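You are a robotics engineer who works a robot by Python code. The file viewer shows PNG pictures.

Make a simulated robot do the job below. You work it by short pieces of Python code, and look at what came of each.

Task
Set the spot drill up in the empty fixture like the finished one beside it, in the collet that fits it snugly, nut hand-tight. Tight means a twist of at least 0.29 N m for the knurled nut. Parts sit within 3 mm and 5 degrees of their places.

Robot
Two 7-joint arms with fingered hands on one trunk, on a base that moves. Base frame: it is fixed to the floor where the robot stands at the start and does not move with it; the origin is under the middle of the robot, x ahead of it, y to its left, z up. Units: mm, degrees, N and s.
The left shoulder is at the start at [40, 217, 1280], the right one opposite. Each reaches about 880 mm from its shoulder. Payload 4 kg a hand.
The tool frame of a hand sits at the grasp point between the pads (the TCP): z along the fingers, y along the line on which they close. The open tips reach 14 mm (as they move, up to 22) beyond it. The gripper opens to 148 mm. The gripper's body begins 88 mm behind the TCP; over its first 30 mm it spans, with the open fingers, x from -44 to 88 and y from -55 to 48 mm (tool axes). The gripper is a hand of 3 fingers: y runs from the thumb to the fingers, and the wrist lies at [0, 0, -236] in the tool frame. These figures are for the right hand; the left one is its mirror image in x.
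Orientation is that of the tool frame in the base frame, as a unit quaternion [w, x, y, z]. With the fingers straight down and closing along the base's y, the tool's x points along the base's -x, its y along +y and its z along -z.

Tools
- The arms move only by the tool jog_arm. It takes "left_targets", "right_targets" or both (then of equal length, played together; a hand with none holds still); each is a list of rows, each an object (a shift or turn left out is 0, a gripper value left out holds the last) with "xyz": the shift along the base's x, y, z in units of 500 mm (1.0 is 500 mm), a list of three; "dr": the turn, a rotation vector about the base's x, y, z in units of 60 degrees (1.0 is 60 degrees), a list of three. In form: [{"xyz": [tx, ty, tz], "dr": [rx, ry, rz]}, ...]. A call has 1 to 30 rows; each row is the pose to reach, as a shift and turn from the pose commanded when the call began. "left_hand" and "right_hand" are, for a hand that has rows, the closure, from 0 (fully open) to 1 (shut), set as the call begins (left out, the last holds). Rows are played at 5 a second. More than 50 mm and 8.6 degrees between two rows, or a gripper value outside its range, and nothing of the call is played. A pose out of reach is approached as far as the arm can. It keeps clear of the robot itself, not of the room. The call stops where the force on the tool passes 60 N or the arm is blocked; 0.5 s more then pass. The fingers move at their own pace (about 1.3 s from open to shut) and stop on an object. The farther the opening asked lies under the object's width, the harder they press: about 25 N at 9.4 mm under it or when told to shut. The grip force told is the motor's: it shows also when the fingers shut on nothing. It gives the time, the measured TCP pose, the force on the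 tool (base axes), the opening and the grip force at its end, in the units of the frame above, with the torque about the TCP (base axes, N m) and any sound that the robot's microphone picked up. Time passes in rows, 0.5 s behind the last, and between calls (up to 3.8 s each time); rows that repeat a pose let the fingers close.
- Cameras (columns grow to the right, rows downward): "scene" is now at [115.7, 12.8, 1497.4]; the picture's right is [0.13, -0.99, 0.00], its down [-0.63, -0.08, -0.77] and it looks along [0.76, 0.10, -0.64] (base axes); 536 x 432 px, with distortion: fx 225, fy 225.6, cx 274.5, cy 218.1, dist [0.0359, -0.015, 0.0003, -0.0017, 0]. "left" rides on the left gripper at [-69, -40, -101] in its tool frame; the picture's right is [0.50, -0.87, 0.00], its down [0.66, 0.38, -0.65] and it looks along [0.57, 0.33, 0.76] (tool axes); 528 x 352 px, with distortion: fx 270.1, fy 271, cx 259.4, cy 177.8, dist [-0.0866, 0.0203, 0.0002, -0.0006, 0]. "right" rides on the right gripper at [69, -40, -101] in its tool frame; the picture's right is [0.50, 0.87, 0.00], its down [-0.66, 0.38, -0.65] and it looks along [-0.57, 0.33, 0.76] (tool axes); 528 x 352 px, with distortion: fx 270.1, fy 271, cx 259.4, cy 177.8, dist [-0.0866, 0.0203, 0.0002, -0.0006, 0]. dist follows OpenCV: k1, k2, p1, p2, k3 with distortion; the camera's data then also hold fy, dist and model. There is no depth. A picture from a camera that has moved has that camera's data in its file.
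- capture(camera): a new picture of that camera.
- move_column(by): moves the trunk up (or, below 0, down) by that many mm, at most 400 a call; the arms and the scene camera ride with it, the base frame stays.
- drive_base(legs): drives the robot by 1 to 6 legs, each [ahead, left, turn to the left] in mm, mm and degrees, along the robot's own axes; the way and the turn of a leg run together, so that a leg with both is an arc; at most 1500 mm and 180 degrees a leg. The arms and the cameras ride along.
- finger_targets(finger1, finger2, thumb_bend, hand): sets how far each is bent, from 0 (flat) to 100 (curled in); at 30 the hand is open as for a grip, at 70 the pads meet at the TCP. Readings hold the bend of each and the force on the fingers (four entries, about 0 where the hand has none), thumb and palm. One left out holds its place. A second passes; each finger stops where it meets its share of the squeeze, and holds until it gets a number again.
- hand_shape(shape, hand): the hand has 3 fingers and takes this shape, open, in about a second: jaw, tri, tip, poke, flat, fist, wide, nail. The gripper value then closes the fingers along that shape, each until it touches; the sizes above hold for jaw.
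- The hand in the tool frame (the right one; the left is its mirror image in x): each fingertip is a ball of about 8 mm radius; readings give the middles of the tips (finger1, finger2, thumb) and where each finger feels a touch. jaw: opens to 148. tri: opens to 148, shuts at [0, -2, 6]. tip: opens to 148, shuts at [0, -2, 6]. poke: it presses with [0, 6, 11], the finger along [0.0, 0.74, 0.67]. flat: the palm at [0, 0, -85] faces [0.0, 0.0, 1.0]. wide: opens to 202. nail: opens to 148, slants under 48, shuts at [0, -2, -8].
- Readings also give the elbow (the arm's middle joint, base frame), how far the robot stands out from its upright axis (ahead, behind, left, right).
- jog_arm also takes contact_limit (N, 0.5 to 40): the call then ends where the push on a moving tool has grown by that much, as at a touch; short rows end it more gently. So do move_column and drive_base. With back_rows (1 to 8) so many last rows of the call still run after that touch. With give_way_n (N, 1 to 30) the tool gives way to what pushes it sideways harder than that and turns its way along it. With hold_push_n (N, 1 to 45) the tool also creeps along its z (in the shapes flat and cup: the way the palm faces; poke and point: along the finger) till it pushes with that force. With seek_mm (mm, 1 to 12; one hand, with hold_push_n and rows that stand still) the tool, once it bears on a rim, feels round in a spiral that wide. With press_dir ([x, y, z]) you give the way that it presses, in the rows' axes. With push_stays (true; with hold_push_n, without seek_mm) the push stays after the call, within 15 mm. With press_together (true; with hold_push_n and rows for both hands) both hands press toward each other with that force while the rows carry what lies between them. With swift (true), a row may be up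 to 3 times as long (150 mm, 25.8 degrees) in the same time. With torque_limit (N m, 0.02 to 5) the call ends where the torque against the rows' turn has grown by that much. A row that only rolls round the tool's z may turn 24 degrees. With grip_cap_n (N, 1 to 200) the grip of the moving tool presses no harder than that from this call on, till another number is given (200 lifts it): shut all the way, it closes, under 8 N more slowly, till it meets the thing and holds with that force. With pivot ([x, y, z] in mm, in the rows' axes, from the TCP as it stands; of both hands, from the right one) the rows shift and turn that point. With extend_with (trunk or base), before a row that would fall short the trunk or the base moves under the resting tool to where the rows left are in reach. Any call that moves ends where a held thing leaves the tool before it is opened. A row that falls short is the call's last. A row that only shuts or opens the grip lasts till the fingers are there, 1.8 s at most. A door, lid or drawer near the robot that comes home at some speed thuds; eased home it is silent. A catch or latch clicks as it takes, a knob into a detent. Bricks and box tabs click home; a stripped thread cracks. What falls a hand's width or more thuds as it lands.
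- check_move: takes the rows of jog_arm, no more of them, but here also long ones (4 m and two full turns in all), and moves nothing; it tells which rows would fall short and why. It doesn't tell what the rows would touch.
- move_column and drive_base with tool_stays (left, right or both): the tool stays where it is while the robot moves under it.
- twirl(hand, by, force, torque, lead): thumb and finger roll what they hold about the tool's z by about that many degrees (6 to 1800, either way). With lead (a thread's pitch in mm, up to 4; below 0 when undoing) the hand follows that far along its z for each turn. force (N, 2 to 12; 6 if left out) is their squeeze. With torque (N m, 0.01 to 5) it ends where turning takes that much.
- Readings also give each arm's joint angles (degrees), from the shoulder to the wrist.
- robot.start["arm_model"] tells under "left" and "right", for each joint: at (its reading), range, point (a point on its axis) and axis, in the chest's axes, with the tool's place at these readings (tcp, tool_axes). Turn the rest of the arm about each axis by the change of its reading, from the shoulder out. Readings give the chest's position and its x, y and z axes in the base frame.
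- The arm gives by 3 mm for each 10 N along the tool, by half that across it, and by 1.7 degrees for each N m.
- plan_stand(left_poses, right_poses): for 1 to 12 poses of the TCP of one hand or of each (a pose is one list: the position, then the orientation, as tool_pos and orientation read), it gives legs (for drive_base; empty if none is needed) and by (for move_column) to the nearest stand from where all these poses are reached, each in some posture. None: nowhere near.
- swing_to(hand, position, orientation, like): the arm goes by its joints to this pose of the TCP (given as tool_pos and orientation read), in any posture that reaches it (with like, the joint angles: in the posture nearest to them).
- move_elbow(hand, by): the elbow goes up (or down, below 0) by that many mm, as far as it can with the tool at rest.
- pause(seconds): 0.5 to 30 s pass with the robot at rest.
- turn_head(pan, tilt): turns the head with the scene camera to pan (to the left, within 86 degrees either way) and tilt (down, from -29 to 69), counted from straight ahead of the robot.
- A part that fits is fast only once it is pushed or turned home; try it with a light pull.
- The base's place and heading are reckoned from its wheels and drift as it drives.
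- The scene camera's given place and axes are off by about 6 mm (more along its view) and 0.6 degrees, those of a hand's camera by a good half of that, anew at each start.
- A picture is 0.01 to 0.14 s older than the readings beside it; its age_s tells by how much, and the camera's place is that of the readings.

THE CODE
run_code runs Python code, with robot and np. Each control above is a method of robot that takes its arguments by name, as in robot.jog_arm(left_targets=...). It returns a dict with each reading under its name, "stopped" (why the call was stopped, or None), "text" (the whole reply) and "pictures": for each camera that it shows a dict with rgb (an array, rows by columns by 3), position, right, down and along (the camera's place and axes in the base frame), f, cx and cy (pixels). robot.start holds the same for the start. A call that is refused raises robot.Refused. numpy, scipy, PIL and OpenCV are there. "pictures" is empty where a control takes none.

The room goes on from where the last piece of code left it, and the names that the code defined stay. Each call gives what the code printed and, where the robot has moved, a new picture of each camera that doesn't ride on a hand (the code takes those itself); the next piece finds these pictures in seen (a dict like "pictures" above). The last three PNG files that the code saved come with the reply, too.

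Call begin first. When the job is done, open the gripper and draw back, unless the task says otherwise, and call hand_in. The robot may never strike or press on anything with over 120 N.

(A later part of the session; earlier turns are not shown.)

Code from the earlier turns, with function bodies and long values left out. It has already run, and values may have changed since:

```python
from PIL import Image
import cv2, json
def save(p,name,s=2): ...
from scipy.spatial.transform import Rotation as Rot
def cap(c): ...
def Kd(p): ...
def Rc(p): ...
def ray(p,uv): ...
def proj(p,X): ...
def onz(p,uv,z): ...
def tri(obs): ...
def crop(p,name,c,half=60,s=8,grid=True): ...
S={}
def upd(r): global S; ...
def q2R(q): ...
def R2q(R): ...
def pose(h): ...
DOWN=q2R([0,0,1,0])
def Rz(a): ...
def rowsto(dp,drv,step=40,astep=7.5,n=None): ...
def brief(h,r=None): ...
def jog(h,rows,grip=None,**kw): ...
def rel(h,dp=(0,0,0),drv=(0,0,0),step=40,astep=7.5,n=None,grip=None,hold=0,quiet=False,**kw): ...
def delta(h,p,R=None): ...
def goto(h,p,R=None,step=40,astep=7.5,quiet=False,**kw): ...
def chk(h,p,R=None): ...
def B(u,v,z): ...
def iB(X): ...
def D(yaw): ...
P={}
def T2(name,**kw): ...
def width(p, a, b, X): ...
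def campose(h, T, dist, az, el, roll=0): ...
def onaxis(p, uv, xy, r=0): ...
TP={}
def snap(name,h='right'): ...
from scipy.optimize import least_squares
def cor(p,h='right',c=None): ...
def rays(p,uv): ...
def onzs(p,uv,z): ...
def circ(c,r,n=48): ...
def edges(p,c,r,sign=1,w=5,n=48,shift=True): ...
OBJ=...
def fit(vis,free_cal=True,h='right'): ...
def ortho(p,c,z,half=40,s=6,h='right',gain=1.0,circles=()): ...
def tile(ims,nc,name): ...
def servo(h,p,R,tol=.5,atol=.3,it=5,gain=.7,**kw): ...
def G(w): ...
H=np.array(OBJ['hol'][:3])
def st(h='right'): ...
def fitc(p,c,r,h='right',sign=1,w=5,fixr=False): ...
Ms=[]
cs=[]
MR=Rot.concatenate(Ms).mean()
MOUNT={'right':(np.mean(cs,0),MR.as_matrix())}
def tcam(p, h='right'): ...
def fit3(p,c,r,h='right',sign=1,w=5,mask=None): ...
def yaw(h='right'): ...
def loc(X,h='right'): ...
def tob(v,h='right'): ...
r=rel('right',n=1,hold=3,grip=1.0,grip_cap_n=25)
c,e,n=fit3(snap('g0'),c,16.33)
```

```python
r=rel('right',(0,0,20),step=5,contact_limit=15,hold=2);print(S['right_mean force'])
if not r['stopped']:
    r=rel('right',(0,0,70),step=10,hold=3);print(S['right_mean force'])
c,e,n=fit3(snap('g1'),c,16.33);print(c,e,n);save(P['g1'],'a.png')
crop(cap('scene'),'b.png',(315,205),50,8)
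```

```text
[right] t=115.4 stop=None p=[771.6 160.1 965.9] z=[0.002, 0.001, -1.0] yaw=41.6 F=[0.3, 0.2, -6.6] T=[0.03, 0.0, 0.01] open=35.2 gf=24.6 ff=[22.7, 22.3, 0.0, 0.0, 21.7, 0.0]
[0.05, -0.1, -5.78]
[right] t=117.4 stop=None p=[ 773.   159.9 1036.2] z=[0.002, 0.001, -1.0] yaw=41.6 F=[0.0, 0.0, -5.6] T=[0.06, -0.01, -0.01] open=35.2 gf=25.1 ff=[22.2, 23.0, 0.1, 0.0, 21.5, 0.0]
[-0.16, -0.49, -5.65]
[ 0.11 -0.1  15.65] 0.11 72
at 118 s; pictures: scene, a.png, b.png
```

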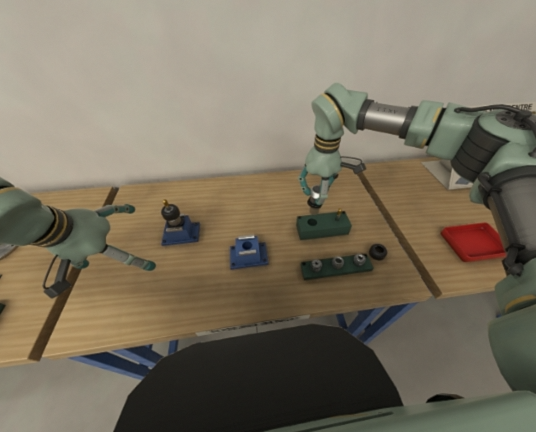

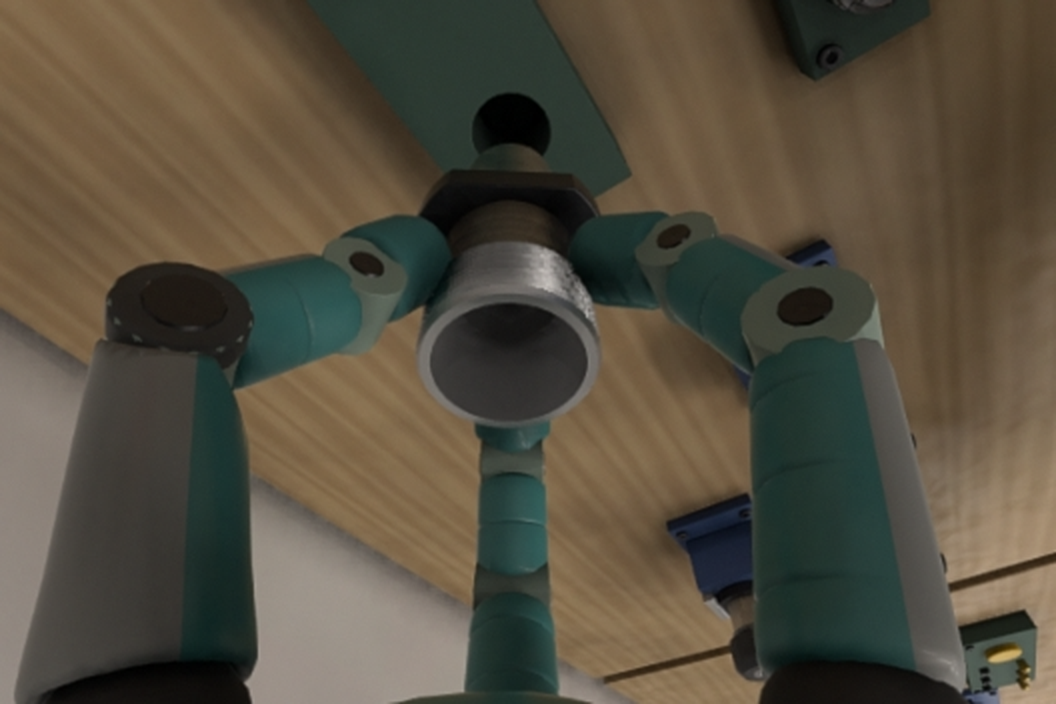

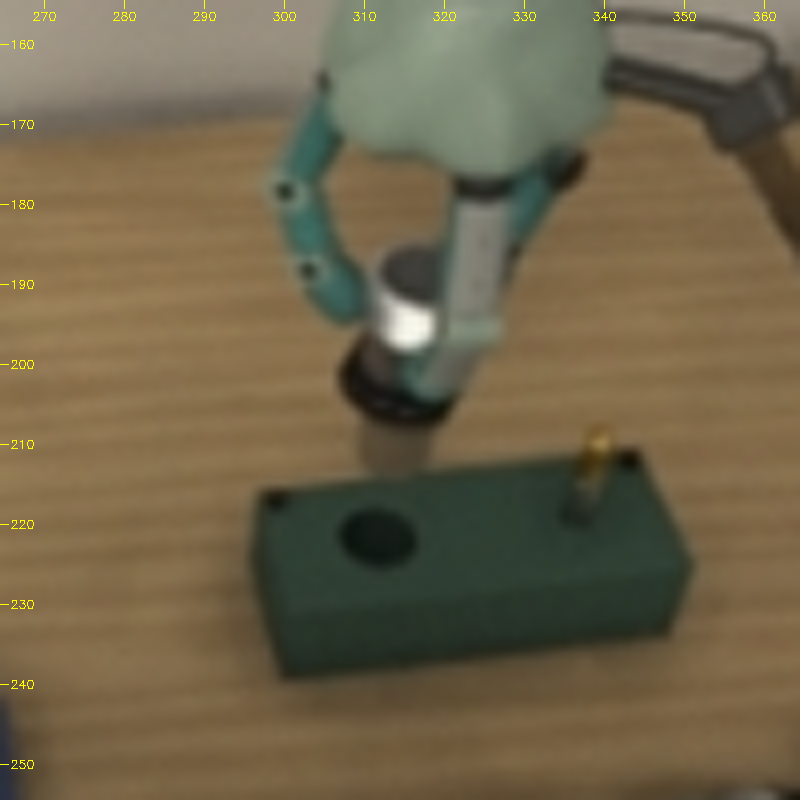

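```python
F=np.array(OBJ['fix'][:3])
r=goto('right',[F[0],F[1],1036],D(-14.1),step=20,astep=5,hold=2)
snap('g2');save(P['g2'],'a.png')
for az,el,dist in [(-60,12,320),(-74,12,320),(-45,12,320),(-30,12,320)]:
    p,R=campose('left',[F[0],F[1],950],dist,az,el);print(az,p);chk('left',p,R)
```

```text
[right] t=119.9 stop=stopped in row 8 (right hand): the held thing left the tool; the commanded pose is now the measured one p=[ 709.3  259.3 1040.1] z=[0.0, 0.0, -1.0] yaw=13.2 F=[-0.3, -0.5, 0.1] T=[0.05, 0.01, 0.01] open=2.8 gf=0.1 ff=[0.0, 0.0, 0.0, 0.0, 0.0, 0.1]
-60 [552.68 515.86 984.53]
every row is in reach
left fingertips at the last pose, as now bent (base frame): [[477.0, 504.0, 955.0], [587.0, 455.0, 1030.0], [600.0, 575.0, 955.0]]
-74 [594.93 533.84 984.53]
every row is in reach
left fingertips at the last pose, as now bent (base frame): [[519.0, 540.0, 955.0], [614.0, 466.0, 1030.0], [656.0, 580.0, 955.0]]
-45 [513.7  485.89 984.53]
every row is in reach
left fingertips at the last pose, as now bent (base frame): [[443.0, 455.0, 955.0], [562.0, 435.0, 1030.0], [544.0, 555.0, 955.0]]
-30 [483.8  446.85 984.53]
left hand would fall short: row 7, 8, 9, 10 (row 7: joint 4 at its end (1 is at the shoulder); short by 10.0 mm and 2.0 degrees; the last pose is in reach with the trunk moved by 50.0 mm; with extend_with the robot looks for a place from which the rows are in reach)
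left fingertips at the last pose, as now bent (base frame): [[424.0, 398.0, 955.0], [544.0, 411.0, 1030.0], [495.0, 521.0, 955.0]]
at 121 s; pictures: scene, a.png
```

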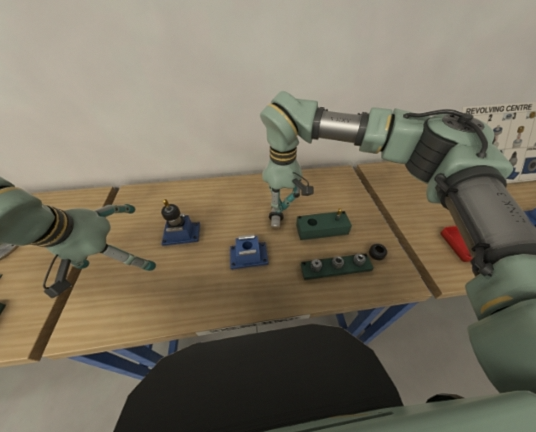

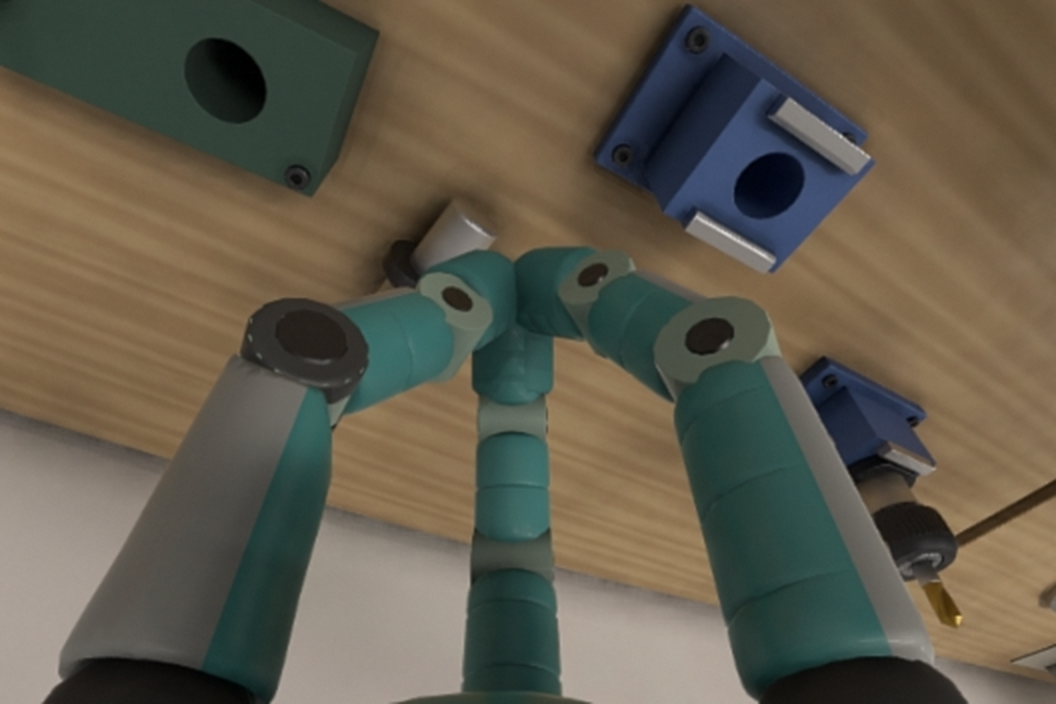

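```python
print(r['text'])
r=rel('right',n=1,hold=3,grip=0.0)
snap('d0');save(P['d0'],'a.png')
crop(cap('scene'),'b.png',(278,225),50,8)
```

```text
time: 119.9
left_tool_pos: [514.9, 591.6, 1065.5]
left_orientation: [0.048, 0.932, 0.293, 0.208]
left_force: [0.8, -0.5, -0.2]
left_ft_torque: [0.0, -0.01, 0.0]
left_opening: 147.8
left_grasp_force: 0.0
left_shape: jaw
left_bend: [30.0, 30.0, 30.0]
left_finger forces: [0.0, 0.0, 0.0, 0.0, 0.1, 0.0]
left_fingertips: [[-71.5, 42.0, 6.5], [71.5, 41.1, 4.6], [-0.4, -82.0, 5.4]]
left_joint angles: [91.7, 67.1, -89.7, 134.2, -136.6, 92.1, 150.8]
left_elbow: [214.7, 774.6, 1274.9]
right_tool_pos: [709.3, 259.3, 1040.1]
right_orientation: [0.0, -0.115, 0.993, 0.0]
right_force: [-0.3, -0.5, 0.1]
right_ft_torque: [0.05, 0.01, 0.01]
right_opening: 2.8
right_grasp_force: 0.1
right_shape: tri
right_bend: [69.0, 68.0, 70.0]
right_finger forces: [0.0, 0.0, 0.0, 0.0, 0.0, 0.1]
right_fingertips: [[8.4, 5.1, 5.5], [-11.1, 7.8, 6.1], [0.1, -9.8, 6.9]]
right_joint angles: [91.0, 23.3, -90.4, 87.4, -124.4, 109.2, 121.8]
right_elbow: [627.7, -12.6, 1275.8]
right joints allow a turn about the tool's z of: [70.0, -300.0]
trunk travel left (down, up): [-442.0, 64.0]
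robot x, y, heading: [165.8, 197.9, 15.9]
stands out: [599.0, 276.0, 606.0, 397.0]
chest position: [168.2, 203.0, 1270.9]
chest axes: [[0.9607, 0.2776, -0.0046], [-0.2776, 0.9607, -0.0012], [0.0041, 0.0024, 1.0]]
head pan, tilt: [-8.0, 47.9]
heard: thud
stopped in row 8 (right hand): the held thing left the tool; the commanded pose is now the measured one
[right] t=122.5 stop=None p=[ 710.1  257.9 1038.8] z=[-0.002, -0.0, -1.0] yaw=13.6 F=[0.4, -0.2, 0.5] T=[0.0, 0.0, -0.03] open=147.7 gf=0.1 ff=[0.0, 0.0, 0.0, 0.0, 0.0, 0.0]
at 123 s; pictures: scene, a.png, b.png
```

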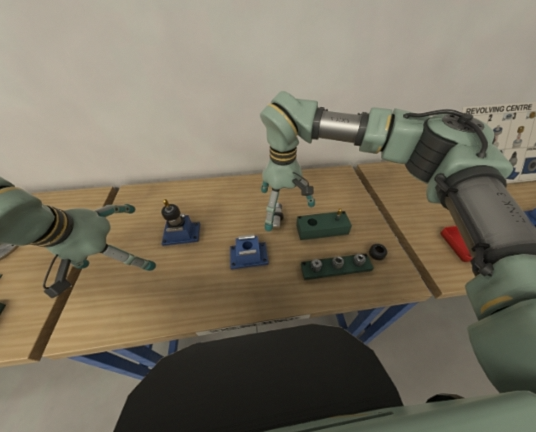

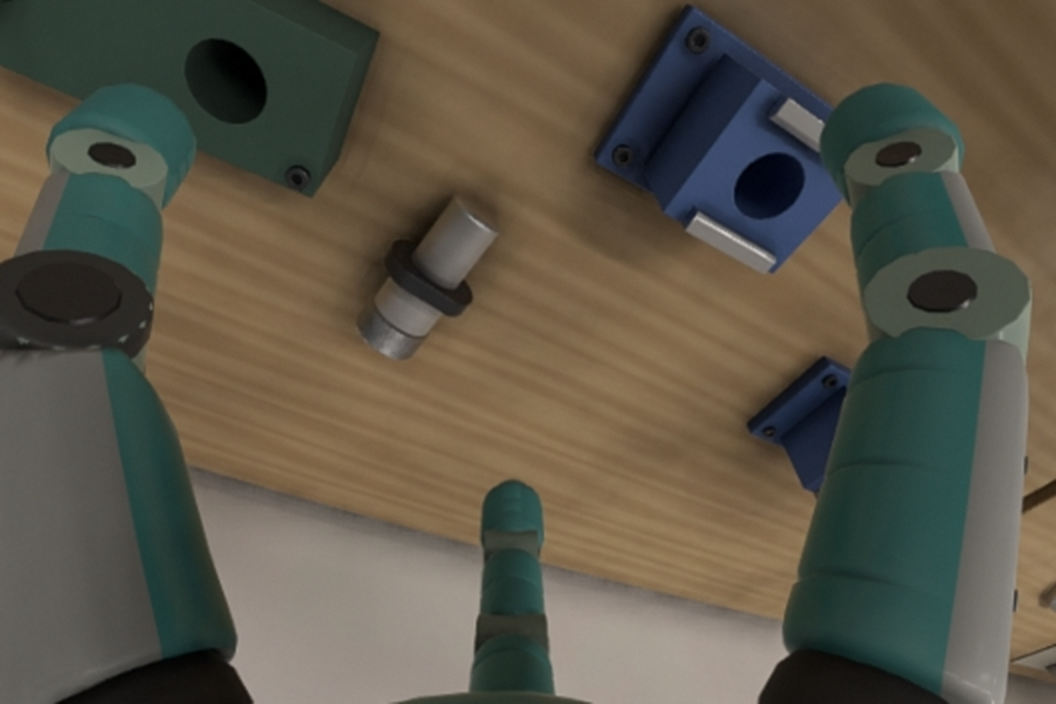

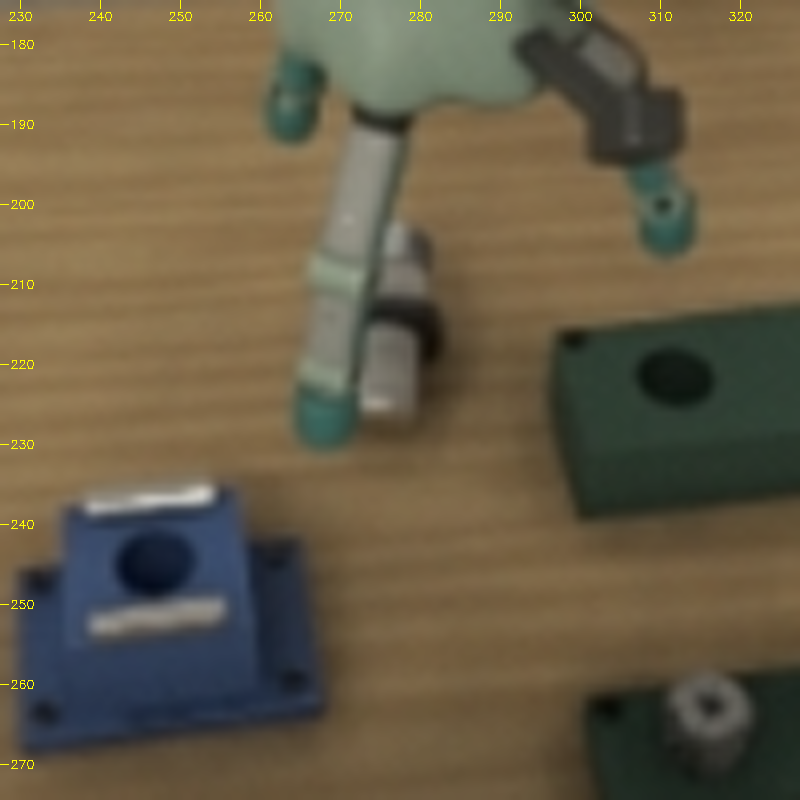

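```python
q=cor(P['d0'])
for n,uv in [('shank end',(237,108)),('flange',(214,139)),('nose',(193,168))]:
    print(n,onz(q,uv,884))
c0=onz(q,(214,139),884)
r=goto('right',[c0[0],c0[1],985],D(13),hold=2);snap('d1')
r=rel('right',(0,0,0),(0,0,50),hold=2);snap('d2')
r=rel('right',(0,0,0),(0,0,50),hold=2);snap('d3')
tile([ortho(P[k],c0,884,70,4,gain=1.3) for k in ['d0','d1','d2','d3']],2,'a.png')
```

```text
shank end [758.1  280.15 884.  ]
flange [804.19 286.05 884.  ]
nose [854.72 292.81 884.  ]
[right] t=124.4 stop=None p=[802.6 288.3 987.8] z=[-0.002, -0.002, -1.0] yaw=13.1 F=[-0.4, 0.2, 0.1] T=[0.0, -0.04, 0.01] open=147.7 gf=0.0 ff=[0.0, 0.1, 0.0, 0.0, 0.0, 0.0]
[right] t=127.4 stop=None p=[803.2 285.8 985.4] z=[0.0, 0.0, -1.0] yaw=62.7 F=[0.2, -0.2, 0.6] T=[-0.02, 0.0, 0.0] open=147.7 gf=0.1 ff=[0.0, 0.1, 0.0, 0.1, 0.0, 0.0]
[right] t=129.9 stop=None p=[804.1 283.7 986.9] z=[-0.001, -0.002, -1.0] yaw=112.7 F=[0.2, 0.0, 0.3] T=[-0.02, 0.0, -0.05] open=147.7 gf=0.1 ff=[0.0, 0.0, 0.0, 0.1, 0.0, 0.1]
at 130 s; pictures: scene, a.png
```

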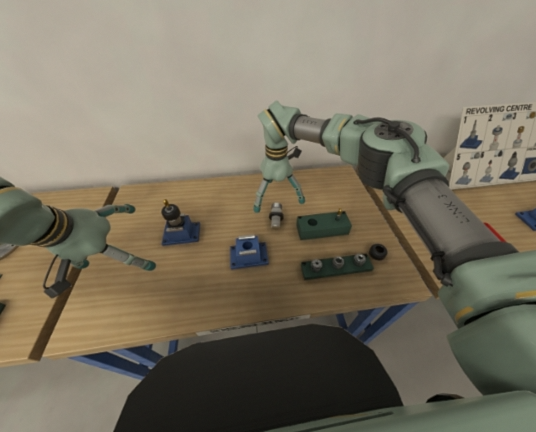

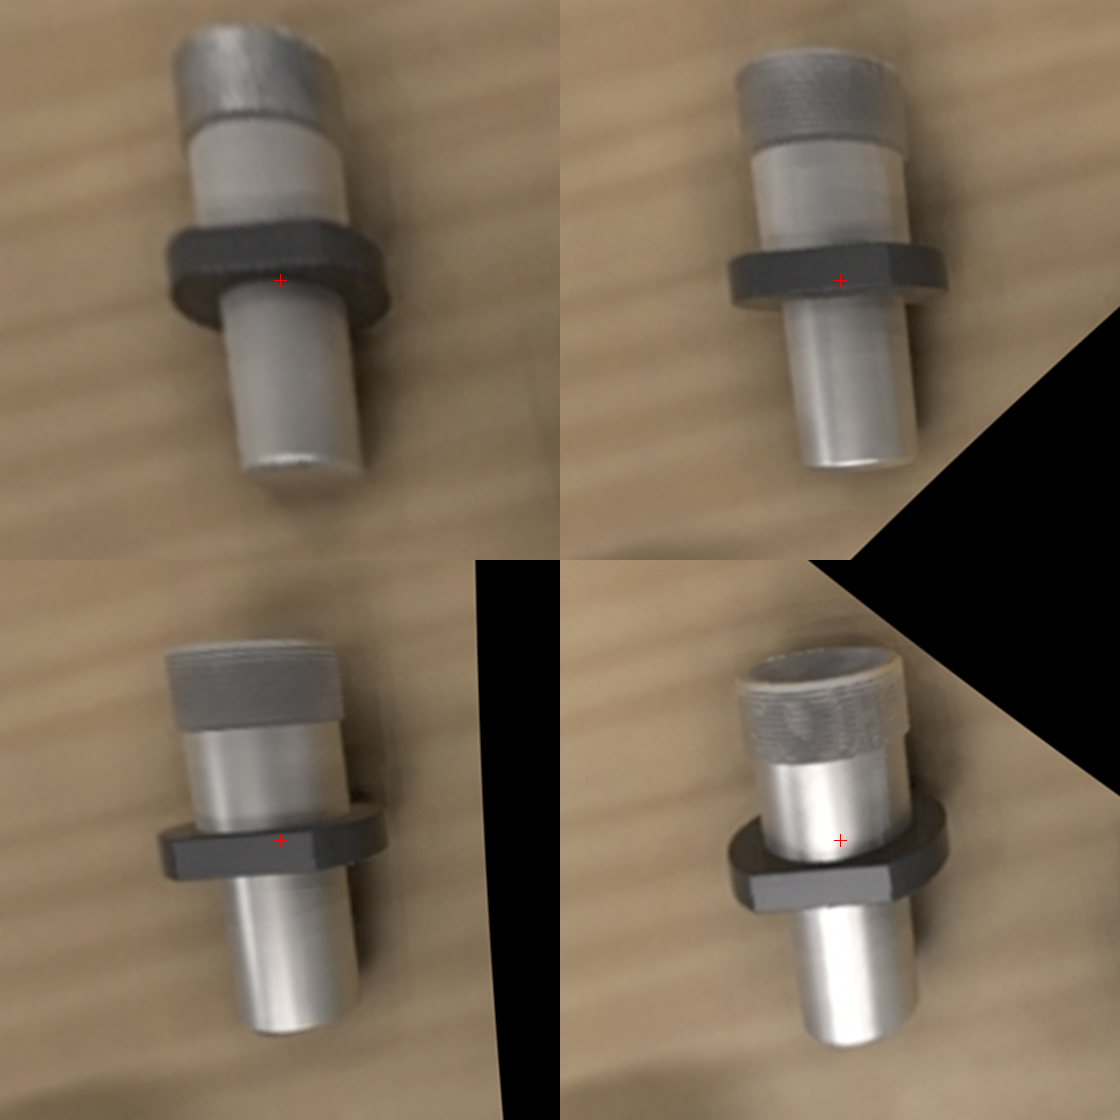

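```python
def orthoT(p,c,z,half=40,s=6,h='right',gain=1.0,circles=(),marks=()):
    im=ortho(tcam(p,h),c,z,half,s,None,gain,circles)
    n=im.shape[0]
    for m in marks: cv2.circle(im,(int(n/2-(m[1]-c[1])*s),int(n/2-(m[0]-c[0])*s)),int(m[2]*s),(0,255,0),1)
    return im
HC=np.array([804.5,287,884.])
ax=6.0
side=np.array([-np.sin(np.radians(ax)),np.cos(np.radians(ax)),0])
tp=HC-5*side
r=rel('right',(0,0,0),(0,0,186-112.7),hold=0,grip=G(100),quiet=True)
r=goto('right',[tp[0],tp[1],935],D(186),step=15,hold=2)
print(S['right_joint angles'])
snap('d4');save(P['d4'],'a.png')
zt=884-pose('right')[0][2]
Image.fromarray(orthoT(P['d4'],[0,0],zt,70,6,gain=1.3,marks=[(0,-38.5,6.5),(33.3,19.2,6.5),(-33.3,19.2,6.5)])).save('b.png')
```

```text
[right] t=134.3 stop=None p=[804.4 279.6 935.3] z=[0.0, -0.004, -1.0] yaw=-173.9 F=[0.0, 0.4, 0.3] T=[0.01, -0.06, -0.03] open=99.5 gf=0.0 ff=[0.0, 0.1, 0.0, 0.1, 0.0, 0.1]
[86.8, 8.8, -107.4, 47.7, -106.4, 88.8, -68.1]
at 135 s; pictures: scene, a.png, b.png
```

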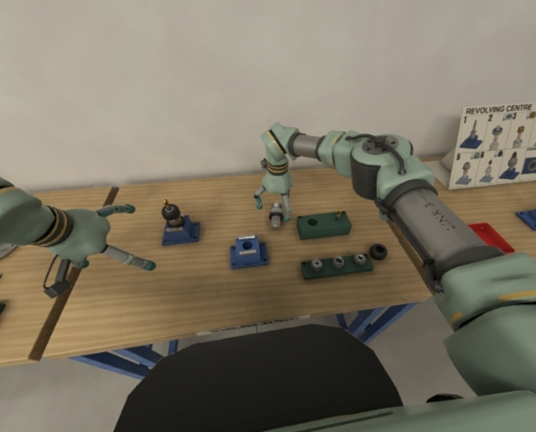

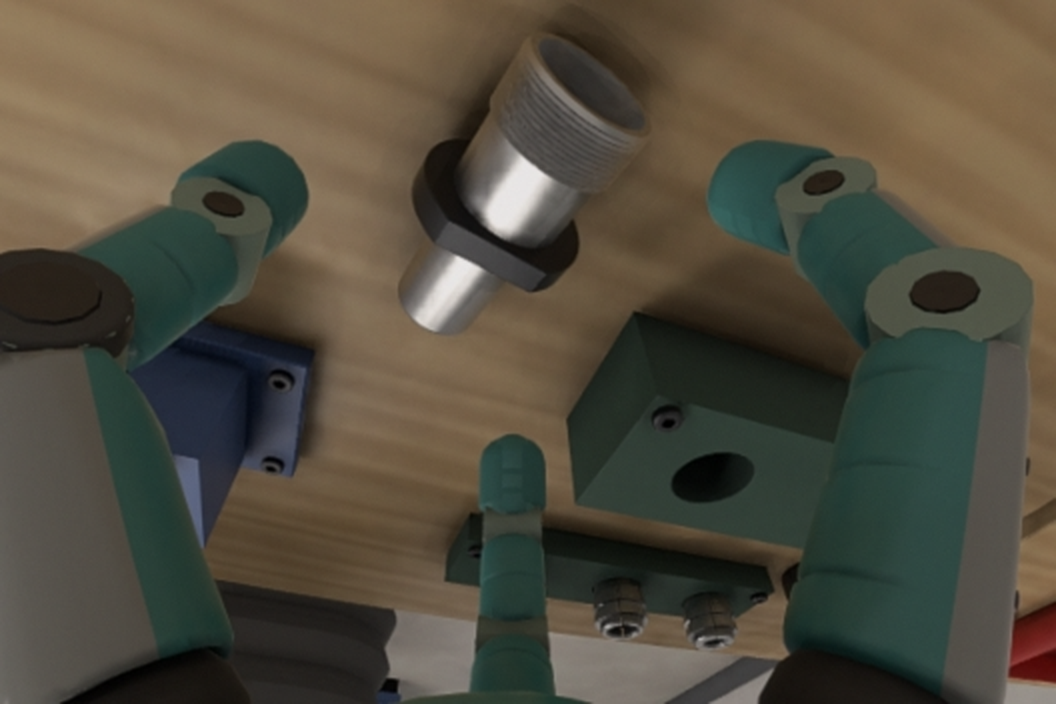

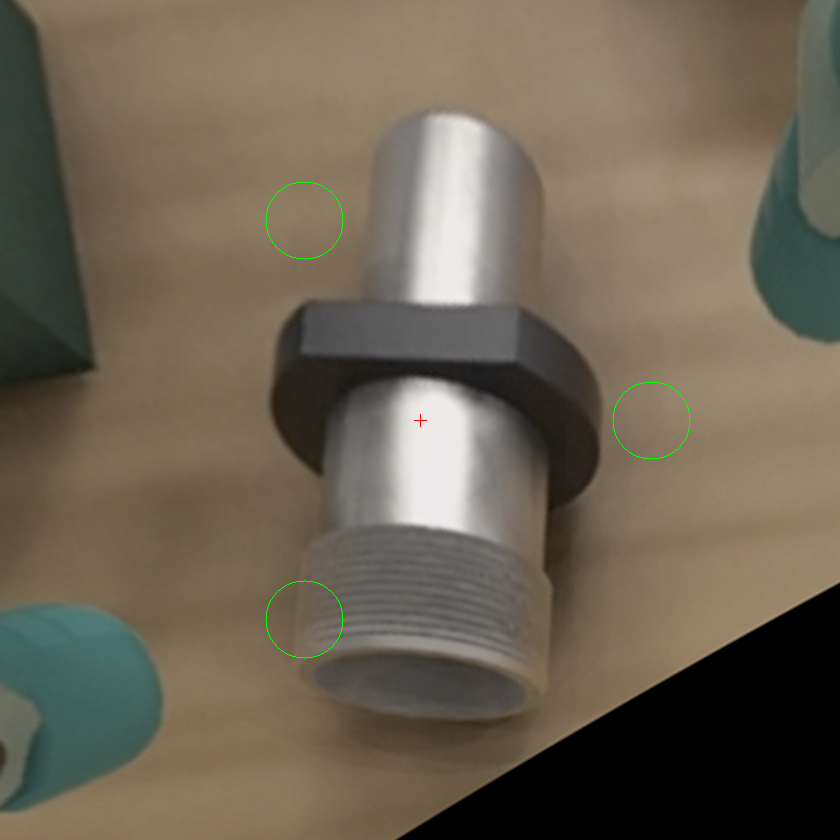

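```python
r=rel('right',tob([1.3,2.2,0])+[0,0,-35],(0,0,-2.5),step=7,contact_limit=5,hold=1)
snap('d5')
r=rel('right',(0,0,-30),step=1.5,contact_limit=3)
print(r['text'].split('\n')[-2:],S['right_fingertips'])
snap('d6')
tile([P['d5']['rgb'],P['d6']['rgb']],2,'a.png')
```

```text
[right] t=136.7 stop=None p=[805.1 279.9 901. ] z=[0.0, 0.0, -1.0] yaw=-176.6 F=[0.3, 0.3, 1.0] T=[-0.02, 0.03, -0.03] open=99.5 gf=0.1 ff=[0.1, 0.1, 0.0, 0.0, 0.1, 0.1]
[right] t=141.7 stop=stopped in row 20 (right hand): the force on the tool changed by as much as was asked; the commanded pose now lies on the row's line, as far along as the tool got p=[803.8 279.9 875.7] z=[0.0, 0.0, -1.0] yaw=-176.6 F=[-0.7, 0.2, 0.2] T=[0.0, 0.01, 0.0] open=100.7 gf=0.1 ff=[0.0, 0.0, 0.0, 0.0, 0.0, 0.0]
['head pan, tilt: [-8.0, 47.9]', "stopped in row 20 (right hand): the force on the tool changed by as much as was asked; the commanded pose now lies on the row's line, as far along as the tool got"] [[50.1, 28.7, 5.8], [-49.7, 28.4, 6.3], [-0.8, -58.3, 5.4]]
at 142 s; pictures: scene, a.png
```

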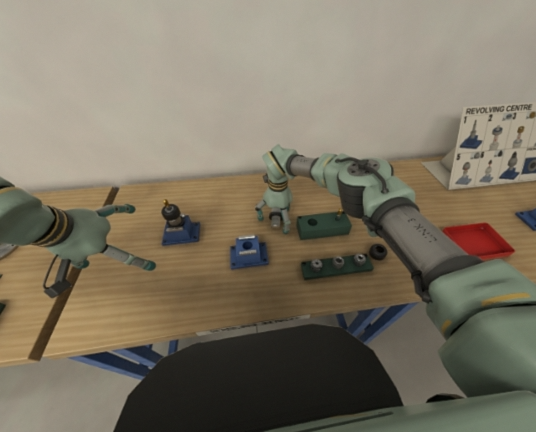

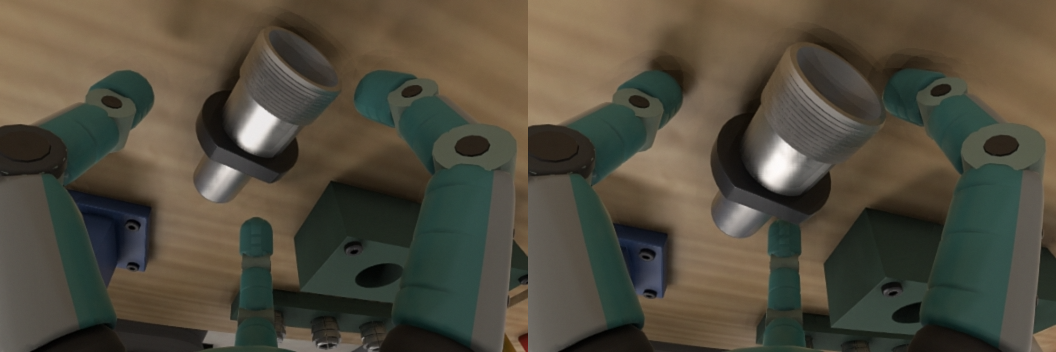

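```python
ZT=861.5
r=rel('right',(0,0,11.5),step=6,hold=2)
snap('d7')
zt=883-887.2
def wire(p,c,a,up,h='right',s=3,tool=True,parts=None):
    # draw the holder model (flange centre c, nose direction a, flat normal up) over a picture
    q=tcam(p,h) if tool else cor(p,h)
    im=np.ascontiguousarray(cv2.resize(p['rgb'],None,fx=s,fy=s,interpolation=cv2.INTER_CUBIC))
    a=np.array(a,float);a/=np.linalg.norm(a);up=np.array(up,float);up-=a*(a@up);up/=np.linalg.norm(up);w=np.cross(a,up)
    t=np.linspace(0,2*np.pi,90)
    for pos,r in parts or [(47.2,20),(47.2,16.33),(29,20),(4.5,27),(-4.5,27),(-45.5,15)]:
        X=np.array(c)+pos*a+np.outer(np.clip(r*np.cos(t),-22.3,22.3),up)+np.outer(r*np.sin(t),w)
        uv=(proj(q,X)+.5)*s-.5
        cv2.polylines(im,[np.round(uv*16).astype(np.int32)],False,(0,255,0),1,cv2.LINE_AA,4)
    return im
im=wire(P['d7'],[0,-5,zt],[-1,0,-.05],[0,0,1],s=5)
Image.fromarray(im[50:1150,750:2050]).save('a.png')
```

```text
[right] t=143.4 stop=None p=[803.2 280.5 886.9] z=[0.0, 0.0, -1.0] yaw=-176.6 F=[0.3, 0.3, -0.4] T=[-0.01, 0.02, 0.0] open=100.7 gf=0.1 ff=[0.0, 0.1, 0.1, 0.0, 0.0, 0.1]
at 144 s; pictures: scene, a.png
```

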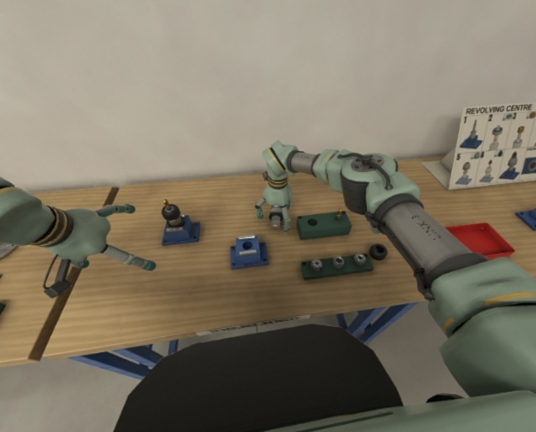

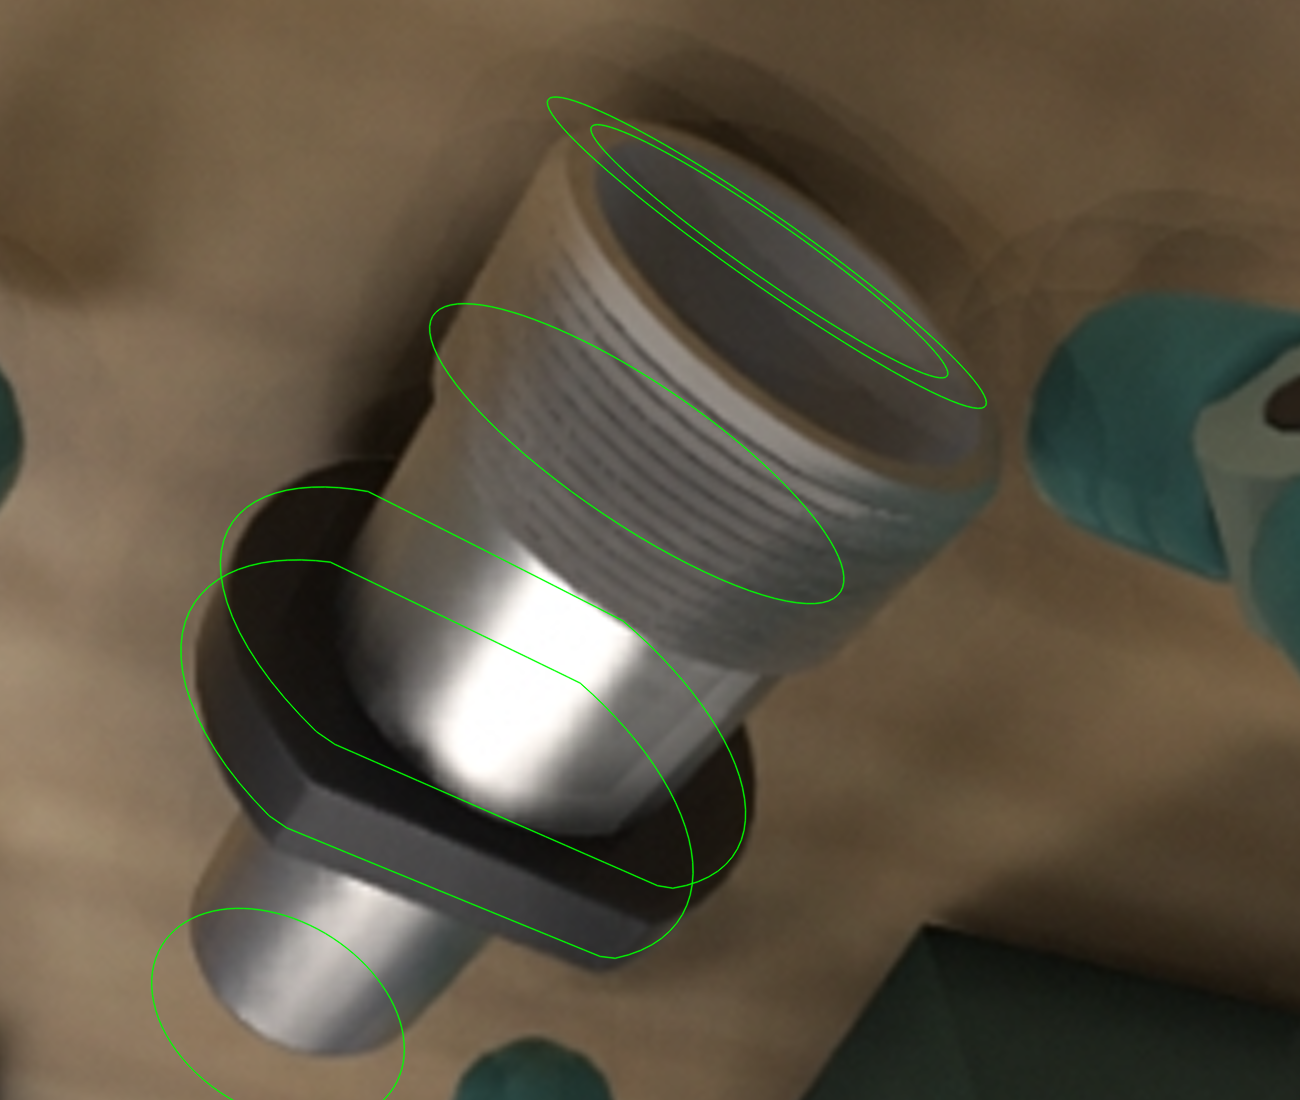

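```python
def holder_pts(c,a,up,parts):
    a=np.array(a,float);a/=np.linalg.norm(a);up=np.array(up,float);up-=a*(a@up);up/=np.linalg.norm(up);w=np.cross(a,up)
    t=np.linspace(0,2*np.pi,360)
    return [np.array(c)+pos*a+np.outer(np.clip(r*np.cos(t),-22.3,22.3),up)+np.outer(r*np.sin(t),w) for pos,r in parts]
im=wire(P['d7'],[0,-4,zt+.8],[-1,0,.175],[0,0,1],s=5)
Image.fromarray(im[50:1150,750:2050]).save('a.png')
```

```text
at 144 s; pictures: a.png
```

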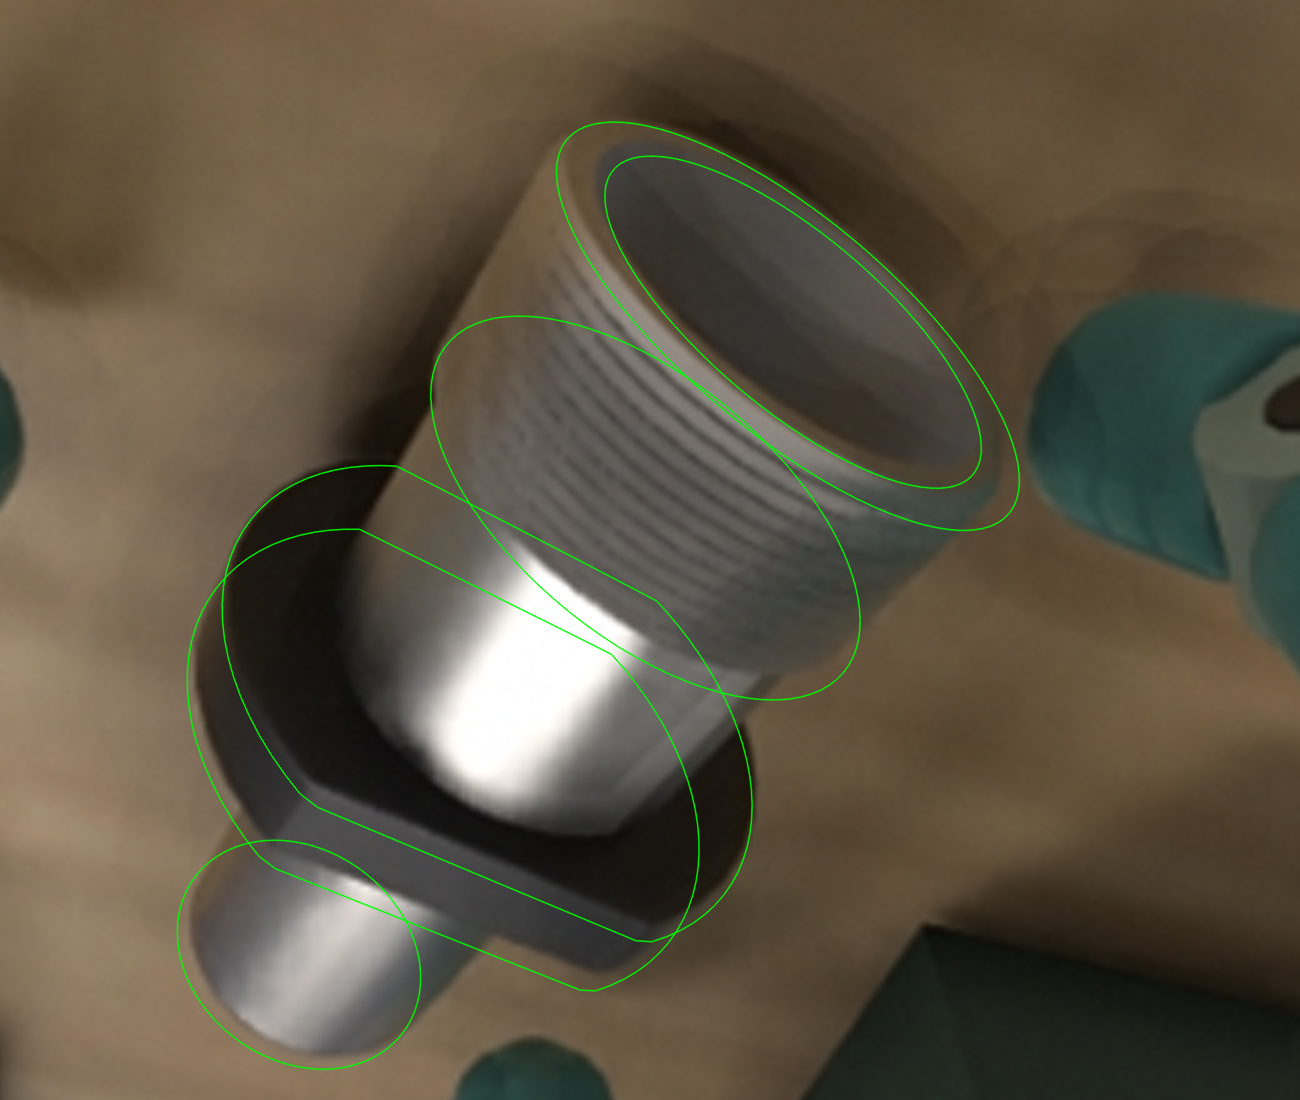

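```python
ax=3.4
side=np.array([-np.sin(np.radians(ax)),np.cos(np.radians(ax)),0])
r=rel('right',tob([0,1,0])+[-1,0,1],-9*side,astep=3,hold=2)
snap('d8')
r=rel('right',n=1,hold=4,grip=G(50),grip_cap_n=20)
print(S['right_fingertips'],S.get('right_touch'),S['right_mean force'])
snap('d9')
tile([cv2.resize(P[k]['rgb'],None,fx=1.5,fy=1.5,interpolation=cv2.INTER_CUBIC) for k in ['d8','d9']],1,'a.png')
```

```text
[right] t=145.2 stop=None p=[801.7 277.5 887.7] z=[0.159, 0.011, -0.987] yaw=-176.5 F=[0.6, -0.3, -0.9] T=[-0.01, -0.01, 0.02] open=100.7 gf=0.0 ff=[0.1, 0.0, 0.1, 0.0, 0.0, 0.0]
[right] t=148.9 stop=None p=[801.9 277.7 887.5] z=[0.157, 0.009, -0.987] yaw=-176.6 F=[0.0, -1.3, -0.3] T=[-0.09, -0.02, 0.0] open=54.5 gf=11.7 ff=[6.3, 6.0, 0.0, 0.0, 11.5, 0.0]
[[23.4, 16.0, 4.0], [-21.9, 15.5, 1.9], [-0.7, -38.1, 6.4]] [[21.9, 10.6, 4.4], [-22.2, 9.6, 5.1], [0.2, -33.8, 5.1]] [-0.24, -0.17, -0.1]
at 149 s; pictures: scene, a.png
```

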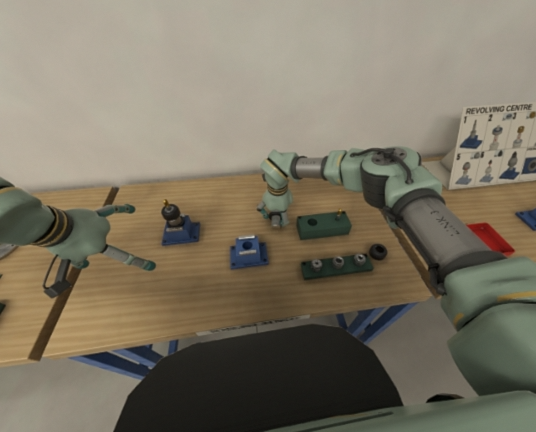

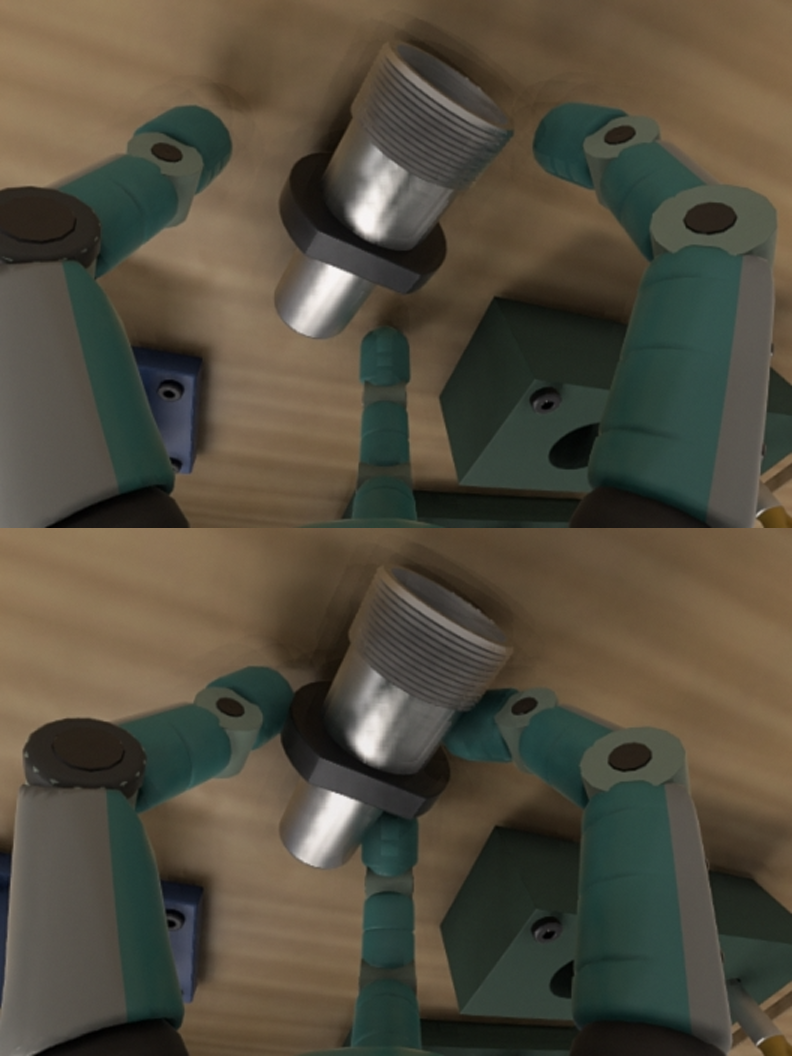

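```python
def tips(): print('   tips',S['right_fingertips'],'touch',S.get('right_touch'),'mean',S.get('right_mean force'))
r=rel('right',n=1,hold=3,grip=G(44),grip_cap_n=200);tips()
r=rel('right',(0,0,10),step=3,hold=3);tips()
snap('e0')
upd(robot.pause(seconds=4));brief('right');tips()
r=rel('right',B(-25,0,0),step=6,hold=3);tips()
snap('e1')
tile([cv2.resize(P[k]['rgb'],None,fx=1.5,fy=1.5,interpolation=cv2.INTER_CUBIC) for k in ['e0','e1']],1,'a.png')
```

```text
[right] t=150.9 stop=None p=[804.  278.8 888.5] z=[0.159, 0.009, -0.987] yaw=-176.6 F=[-0.2, -0.7, -0.4] T=[-0.1, -0.02, -0.02] open=51.7 gf=20.2 ff=[13.5, 10.6, 0.0, 0.0, 23.3, 0.0]
   tips [[18.1, 15.3, 3.6], [-14.4, 12.7, 0.6], [0.6, -38.5, 6.2]] touch [[17.5, 10.0, 3.5], [-14.0, 8.7, 3.5], [0.3, -34.0, 5.3]] mean [0.57, -0.79, -0.04]
[right] t=152.5 stop=None p=[804.7 279.  898.4] z=[0.159, 0.009, -0.987] yaw=-176.6 F=[-0.2, -0.8, -4.8] T=[-0.06, 0.02, -0.01] open=51.9 gf=21.4 ff=[14.4, 11.3, 0.1, 0.0, 26.4, 0.1]
   tips [[18.1, 15.3, 3.6], [-15.2, 12.1, 2.4], [0.6, -38.5, 6.2]] touch [[17.9, 10.3, 2.7], [-14.7, 6.7, 4.4], [-0.6, -34.8, 6.2]] mean [-0.47, 0.04, -5.82]
[right] t=157.0 stop=None p=[804.8 278.8 898.2] z=[0.159, 0.011, -0.987] yaw=-176.5 F=[-0.4, 0.3, -6.4] T=[-0.01, 0.01, 0.01] open=50.6 gf=17.3 ff=[9.3, 7.3, 0.0, 0.1, 16.7, 0.0]
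   tips [[15.0, 17.0, 1.7], [-13.2, 13.4, 0.9], [-0.4, -37.4, 6.2]] touch [[15.5, 12.4, 2.9], [-11.9, 8.1, 4.1], [0.4, -32.6, 4.2]] mean [-0.1, 0.05, -5.87]
[right] t=158.8 stop=None p=[779.4 272.7 899. ] z=[0.159, 0.009, -0.987] yaw=-176.6 F=[0.2, -0.4, -6.1] T=[-0.02, 0.01, 0.01] open=49.9 gf=16.7 ff=[9.7, 7.0, 0.1, 0.0, 16.9, 0.1]
   tips [[15.9, 16.4, 2.1], [-13.6, 13.9, 1.0], [-0.4, -37.4, 6.2]] touch [[16.3, 11.7, 2.9], [-12.4, 8.0, 5.4], [0.3, -32.9, 5.5]] mean [-0.13, -0.02, -6.21]
at 159 s; pictures: scene, a.png
```

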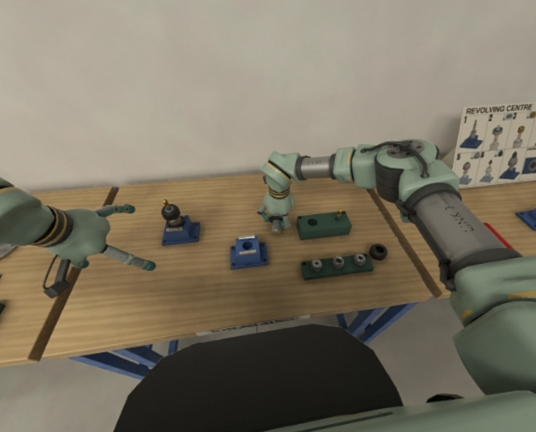

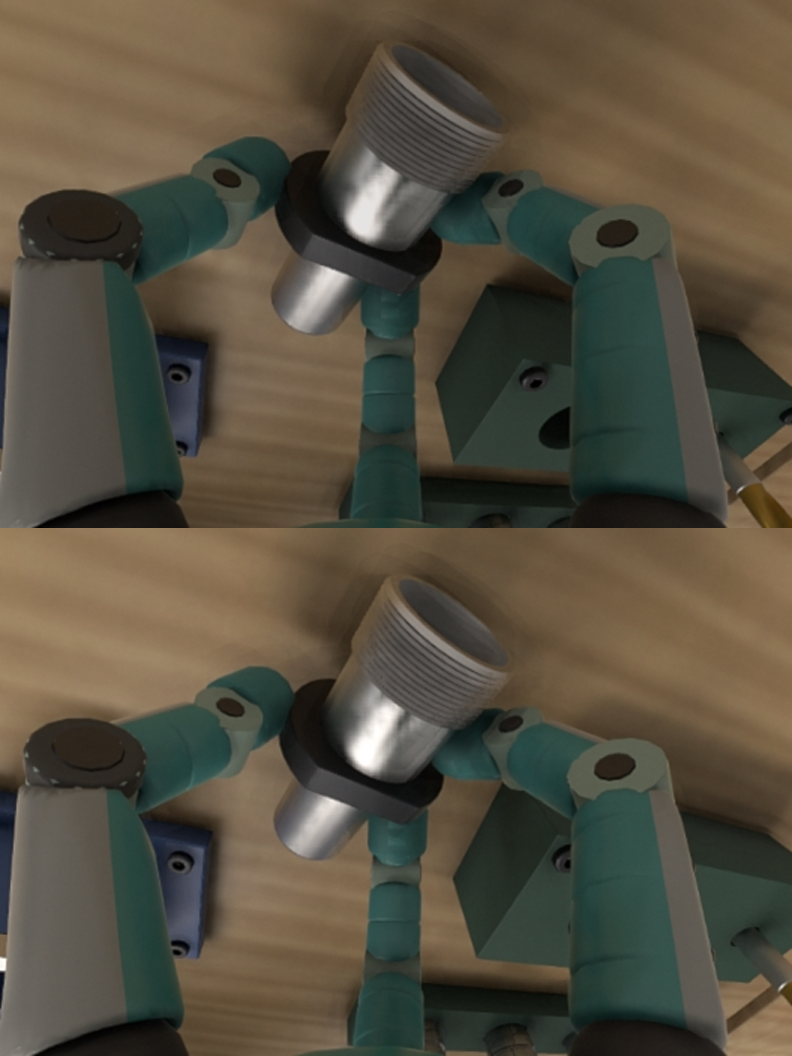

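```python
print(iB(pose('right')[0]))
for i in range(3):
    r=rel('right',(0,0,0),(0,0,-167.4/3),astep=4,hold=2);tips()
    if r['stopped']:break
snap('e2');save(P['e2'],'a.png');print(S['right_joint angles'])
```

```text
[824.98  32.94 899.  ]
[right] t=162.7 stop=None p=[779.  271.3 897.6] z=[0.09, -0.124, -0.988] yaw=127.6 F=[0.3, -0.4, -6.7] T=[-0.01, 0.02, 0.01] open=50.3 gf=17.0 ff=[10.1, 7.5, 0.0, 0.0, 17.6, 0.0]
   tips [[16.2, 16.4, 2.4], [-13.6, 13.9, 1.0], [-0.4, -37.4, 6.2]] touch [[16.0, 11.3, 2.7], [-12.3, 8.8, 6.2], [-0.3, -34.5, 6.1]] mean [0.0, 0.11, -6.07]
[right] t=166.7 stop=None p=[780.  270.3 898.9] z=[-0.049, -0.154, -0.987] yaw=71.9 F=[-0.2, 0.4, -4.8] T=[0.04, 0.03, -0.01] open=50.3 gf=17.3 ff=[10.9, 8.1, 0.1, 0.0, 18.6, 0.1]
   tips [[16.2, 16.4, 2.4], [-13.6, 13.9, 1.0], [-0.4, -37.4, 6.2]] touch [[16.4, 10.6, 2.7], [-13.0, 7.4, 7.3], [0.0, -34.4, 5.5]] mean [-0.2, 0.06, -5.83]
[right] t=171.0 stop=None p=[779.4 272.3 898.3] z=[-0.152, -0.05, -0.987] yaw=16.3 F=[-0.1, -1.0, -6.0] T=[0.03, 0.03, -0.02] open=50.5 gf=17.8 ff=[10.1, 8.3, 0.0, 0.0, 18.3, 0.1]
   tips [[16.2, 16.4, 2.4], [-13.7, 13.3, 2.0], [0.2, -38.3, 6.0]] touch [[15.7, 11.2, 3.1], [-13.0, 6.3, 7.4], [0.4, -34.4, 5.5]] mean [0.09, 0.13, -5.57]
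[78.9, 5.6, -96.0, 37.3, -118.3, 101.9, 89.9]
at 172 s; pictures: scene, a.png
```

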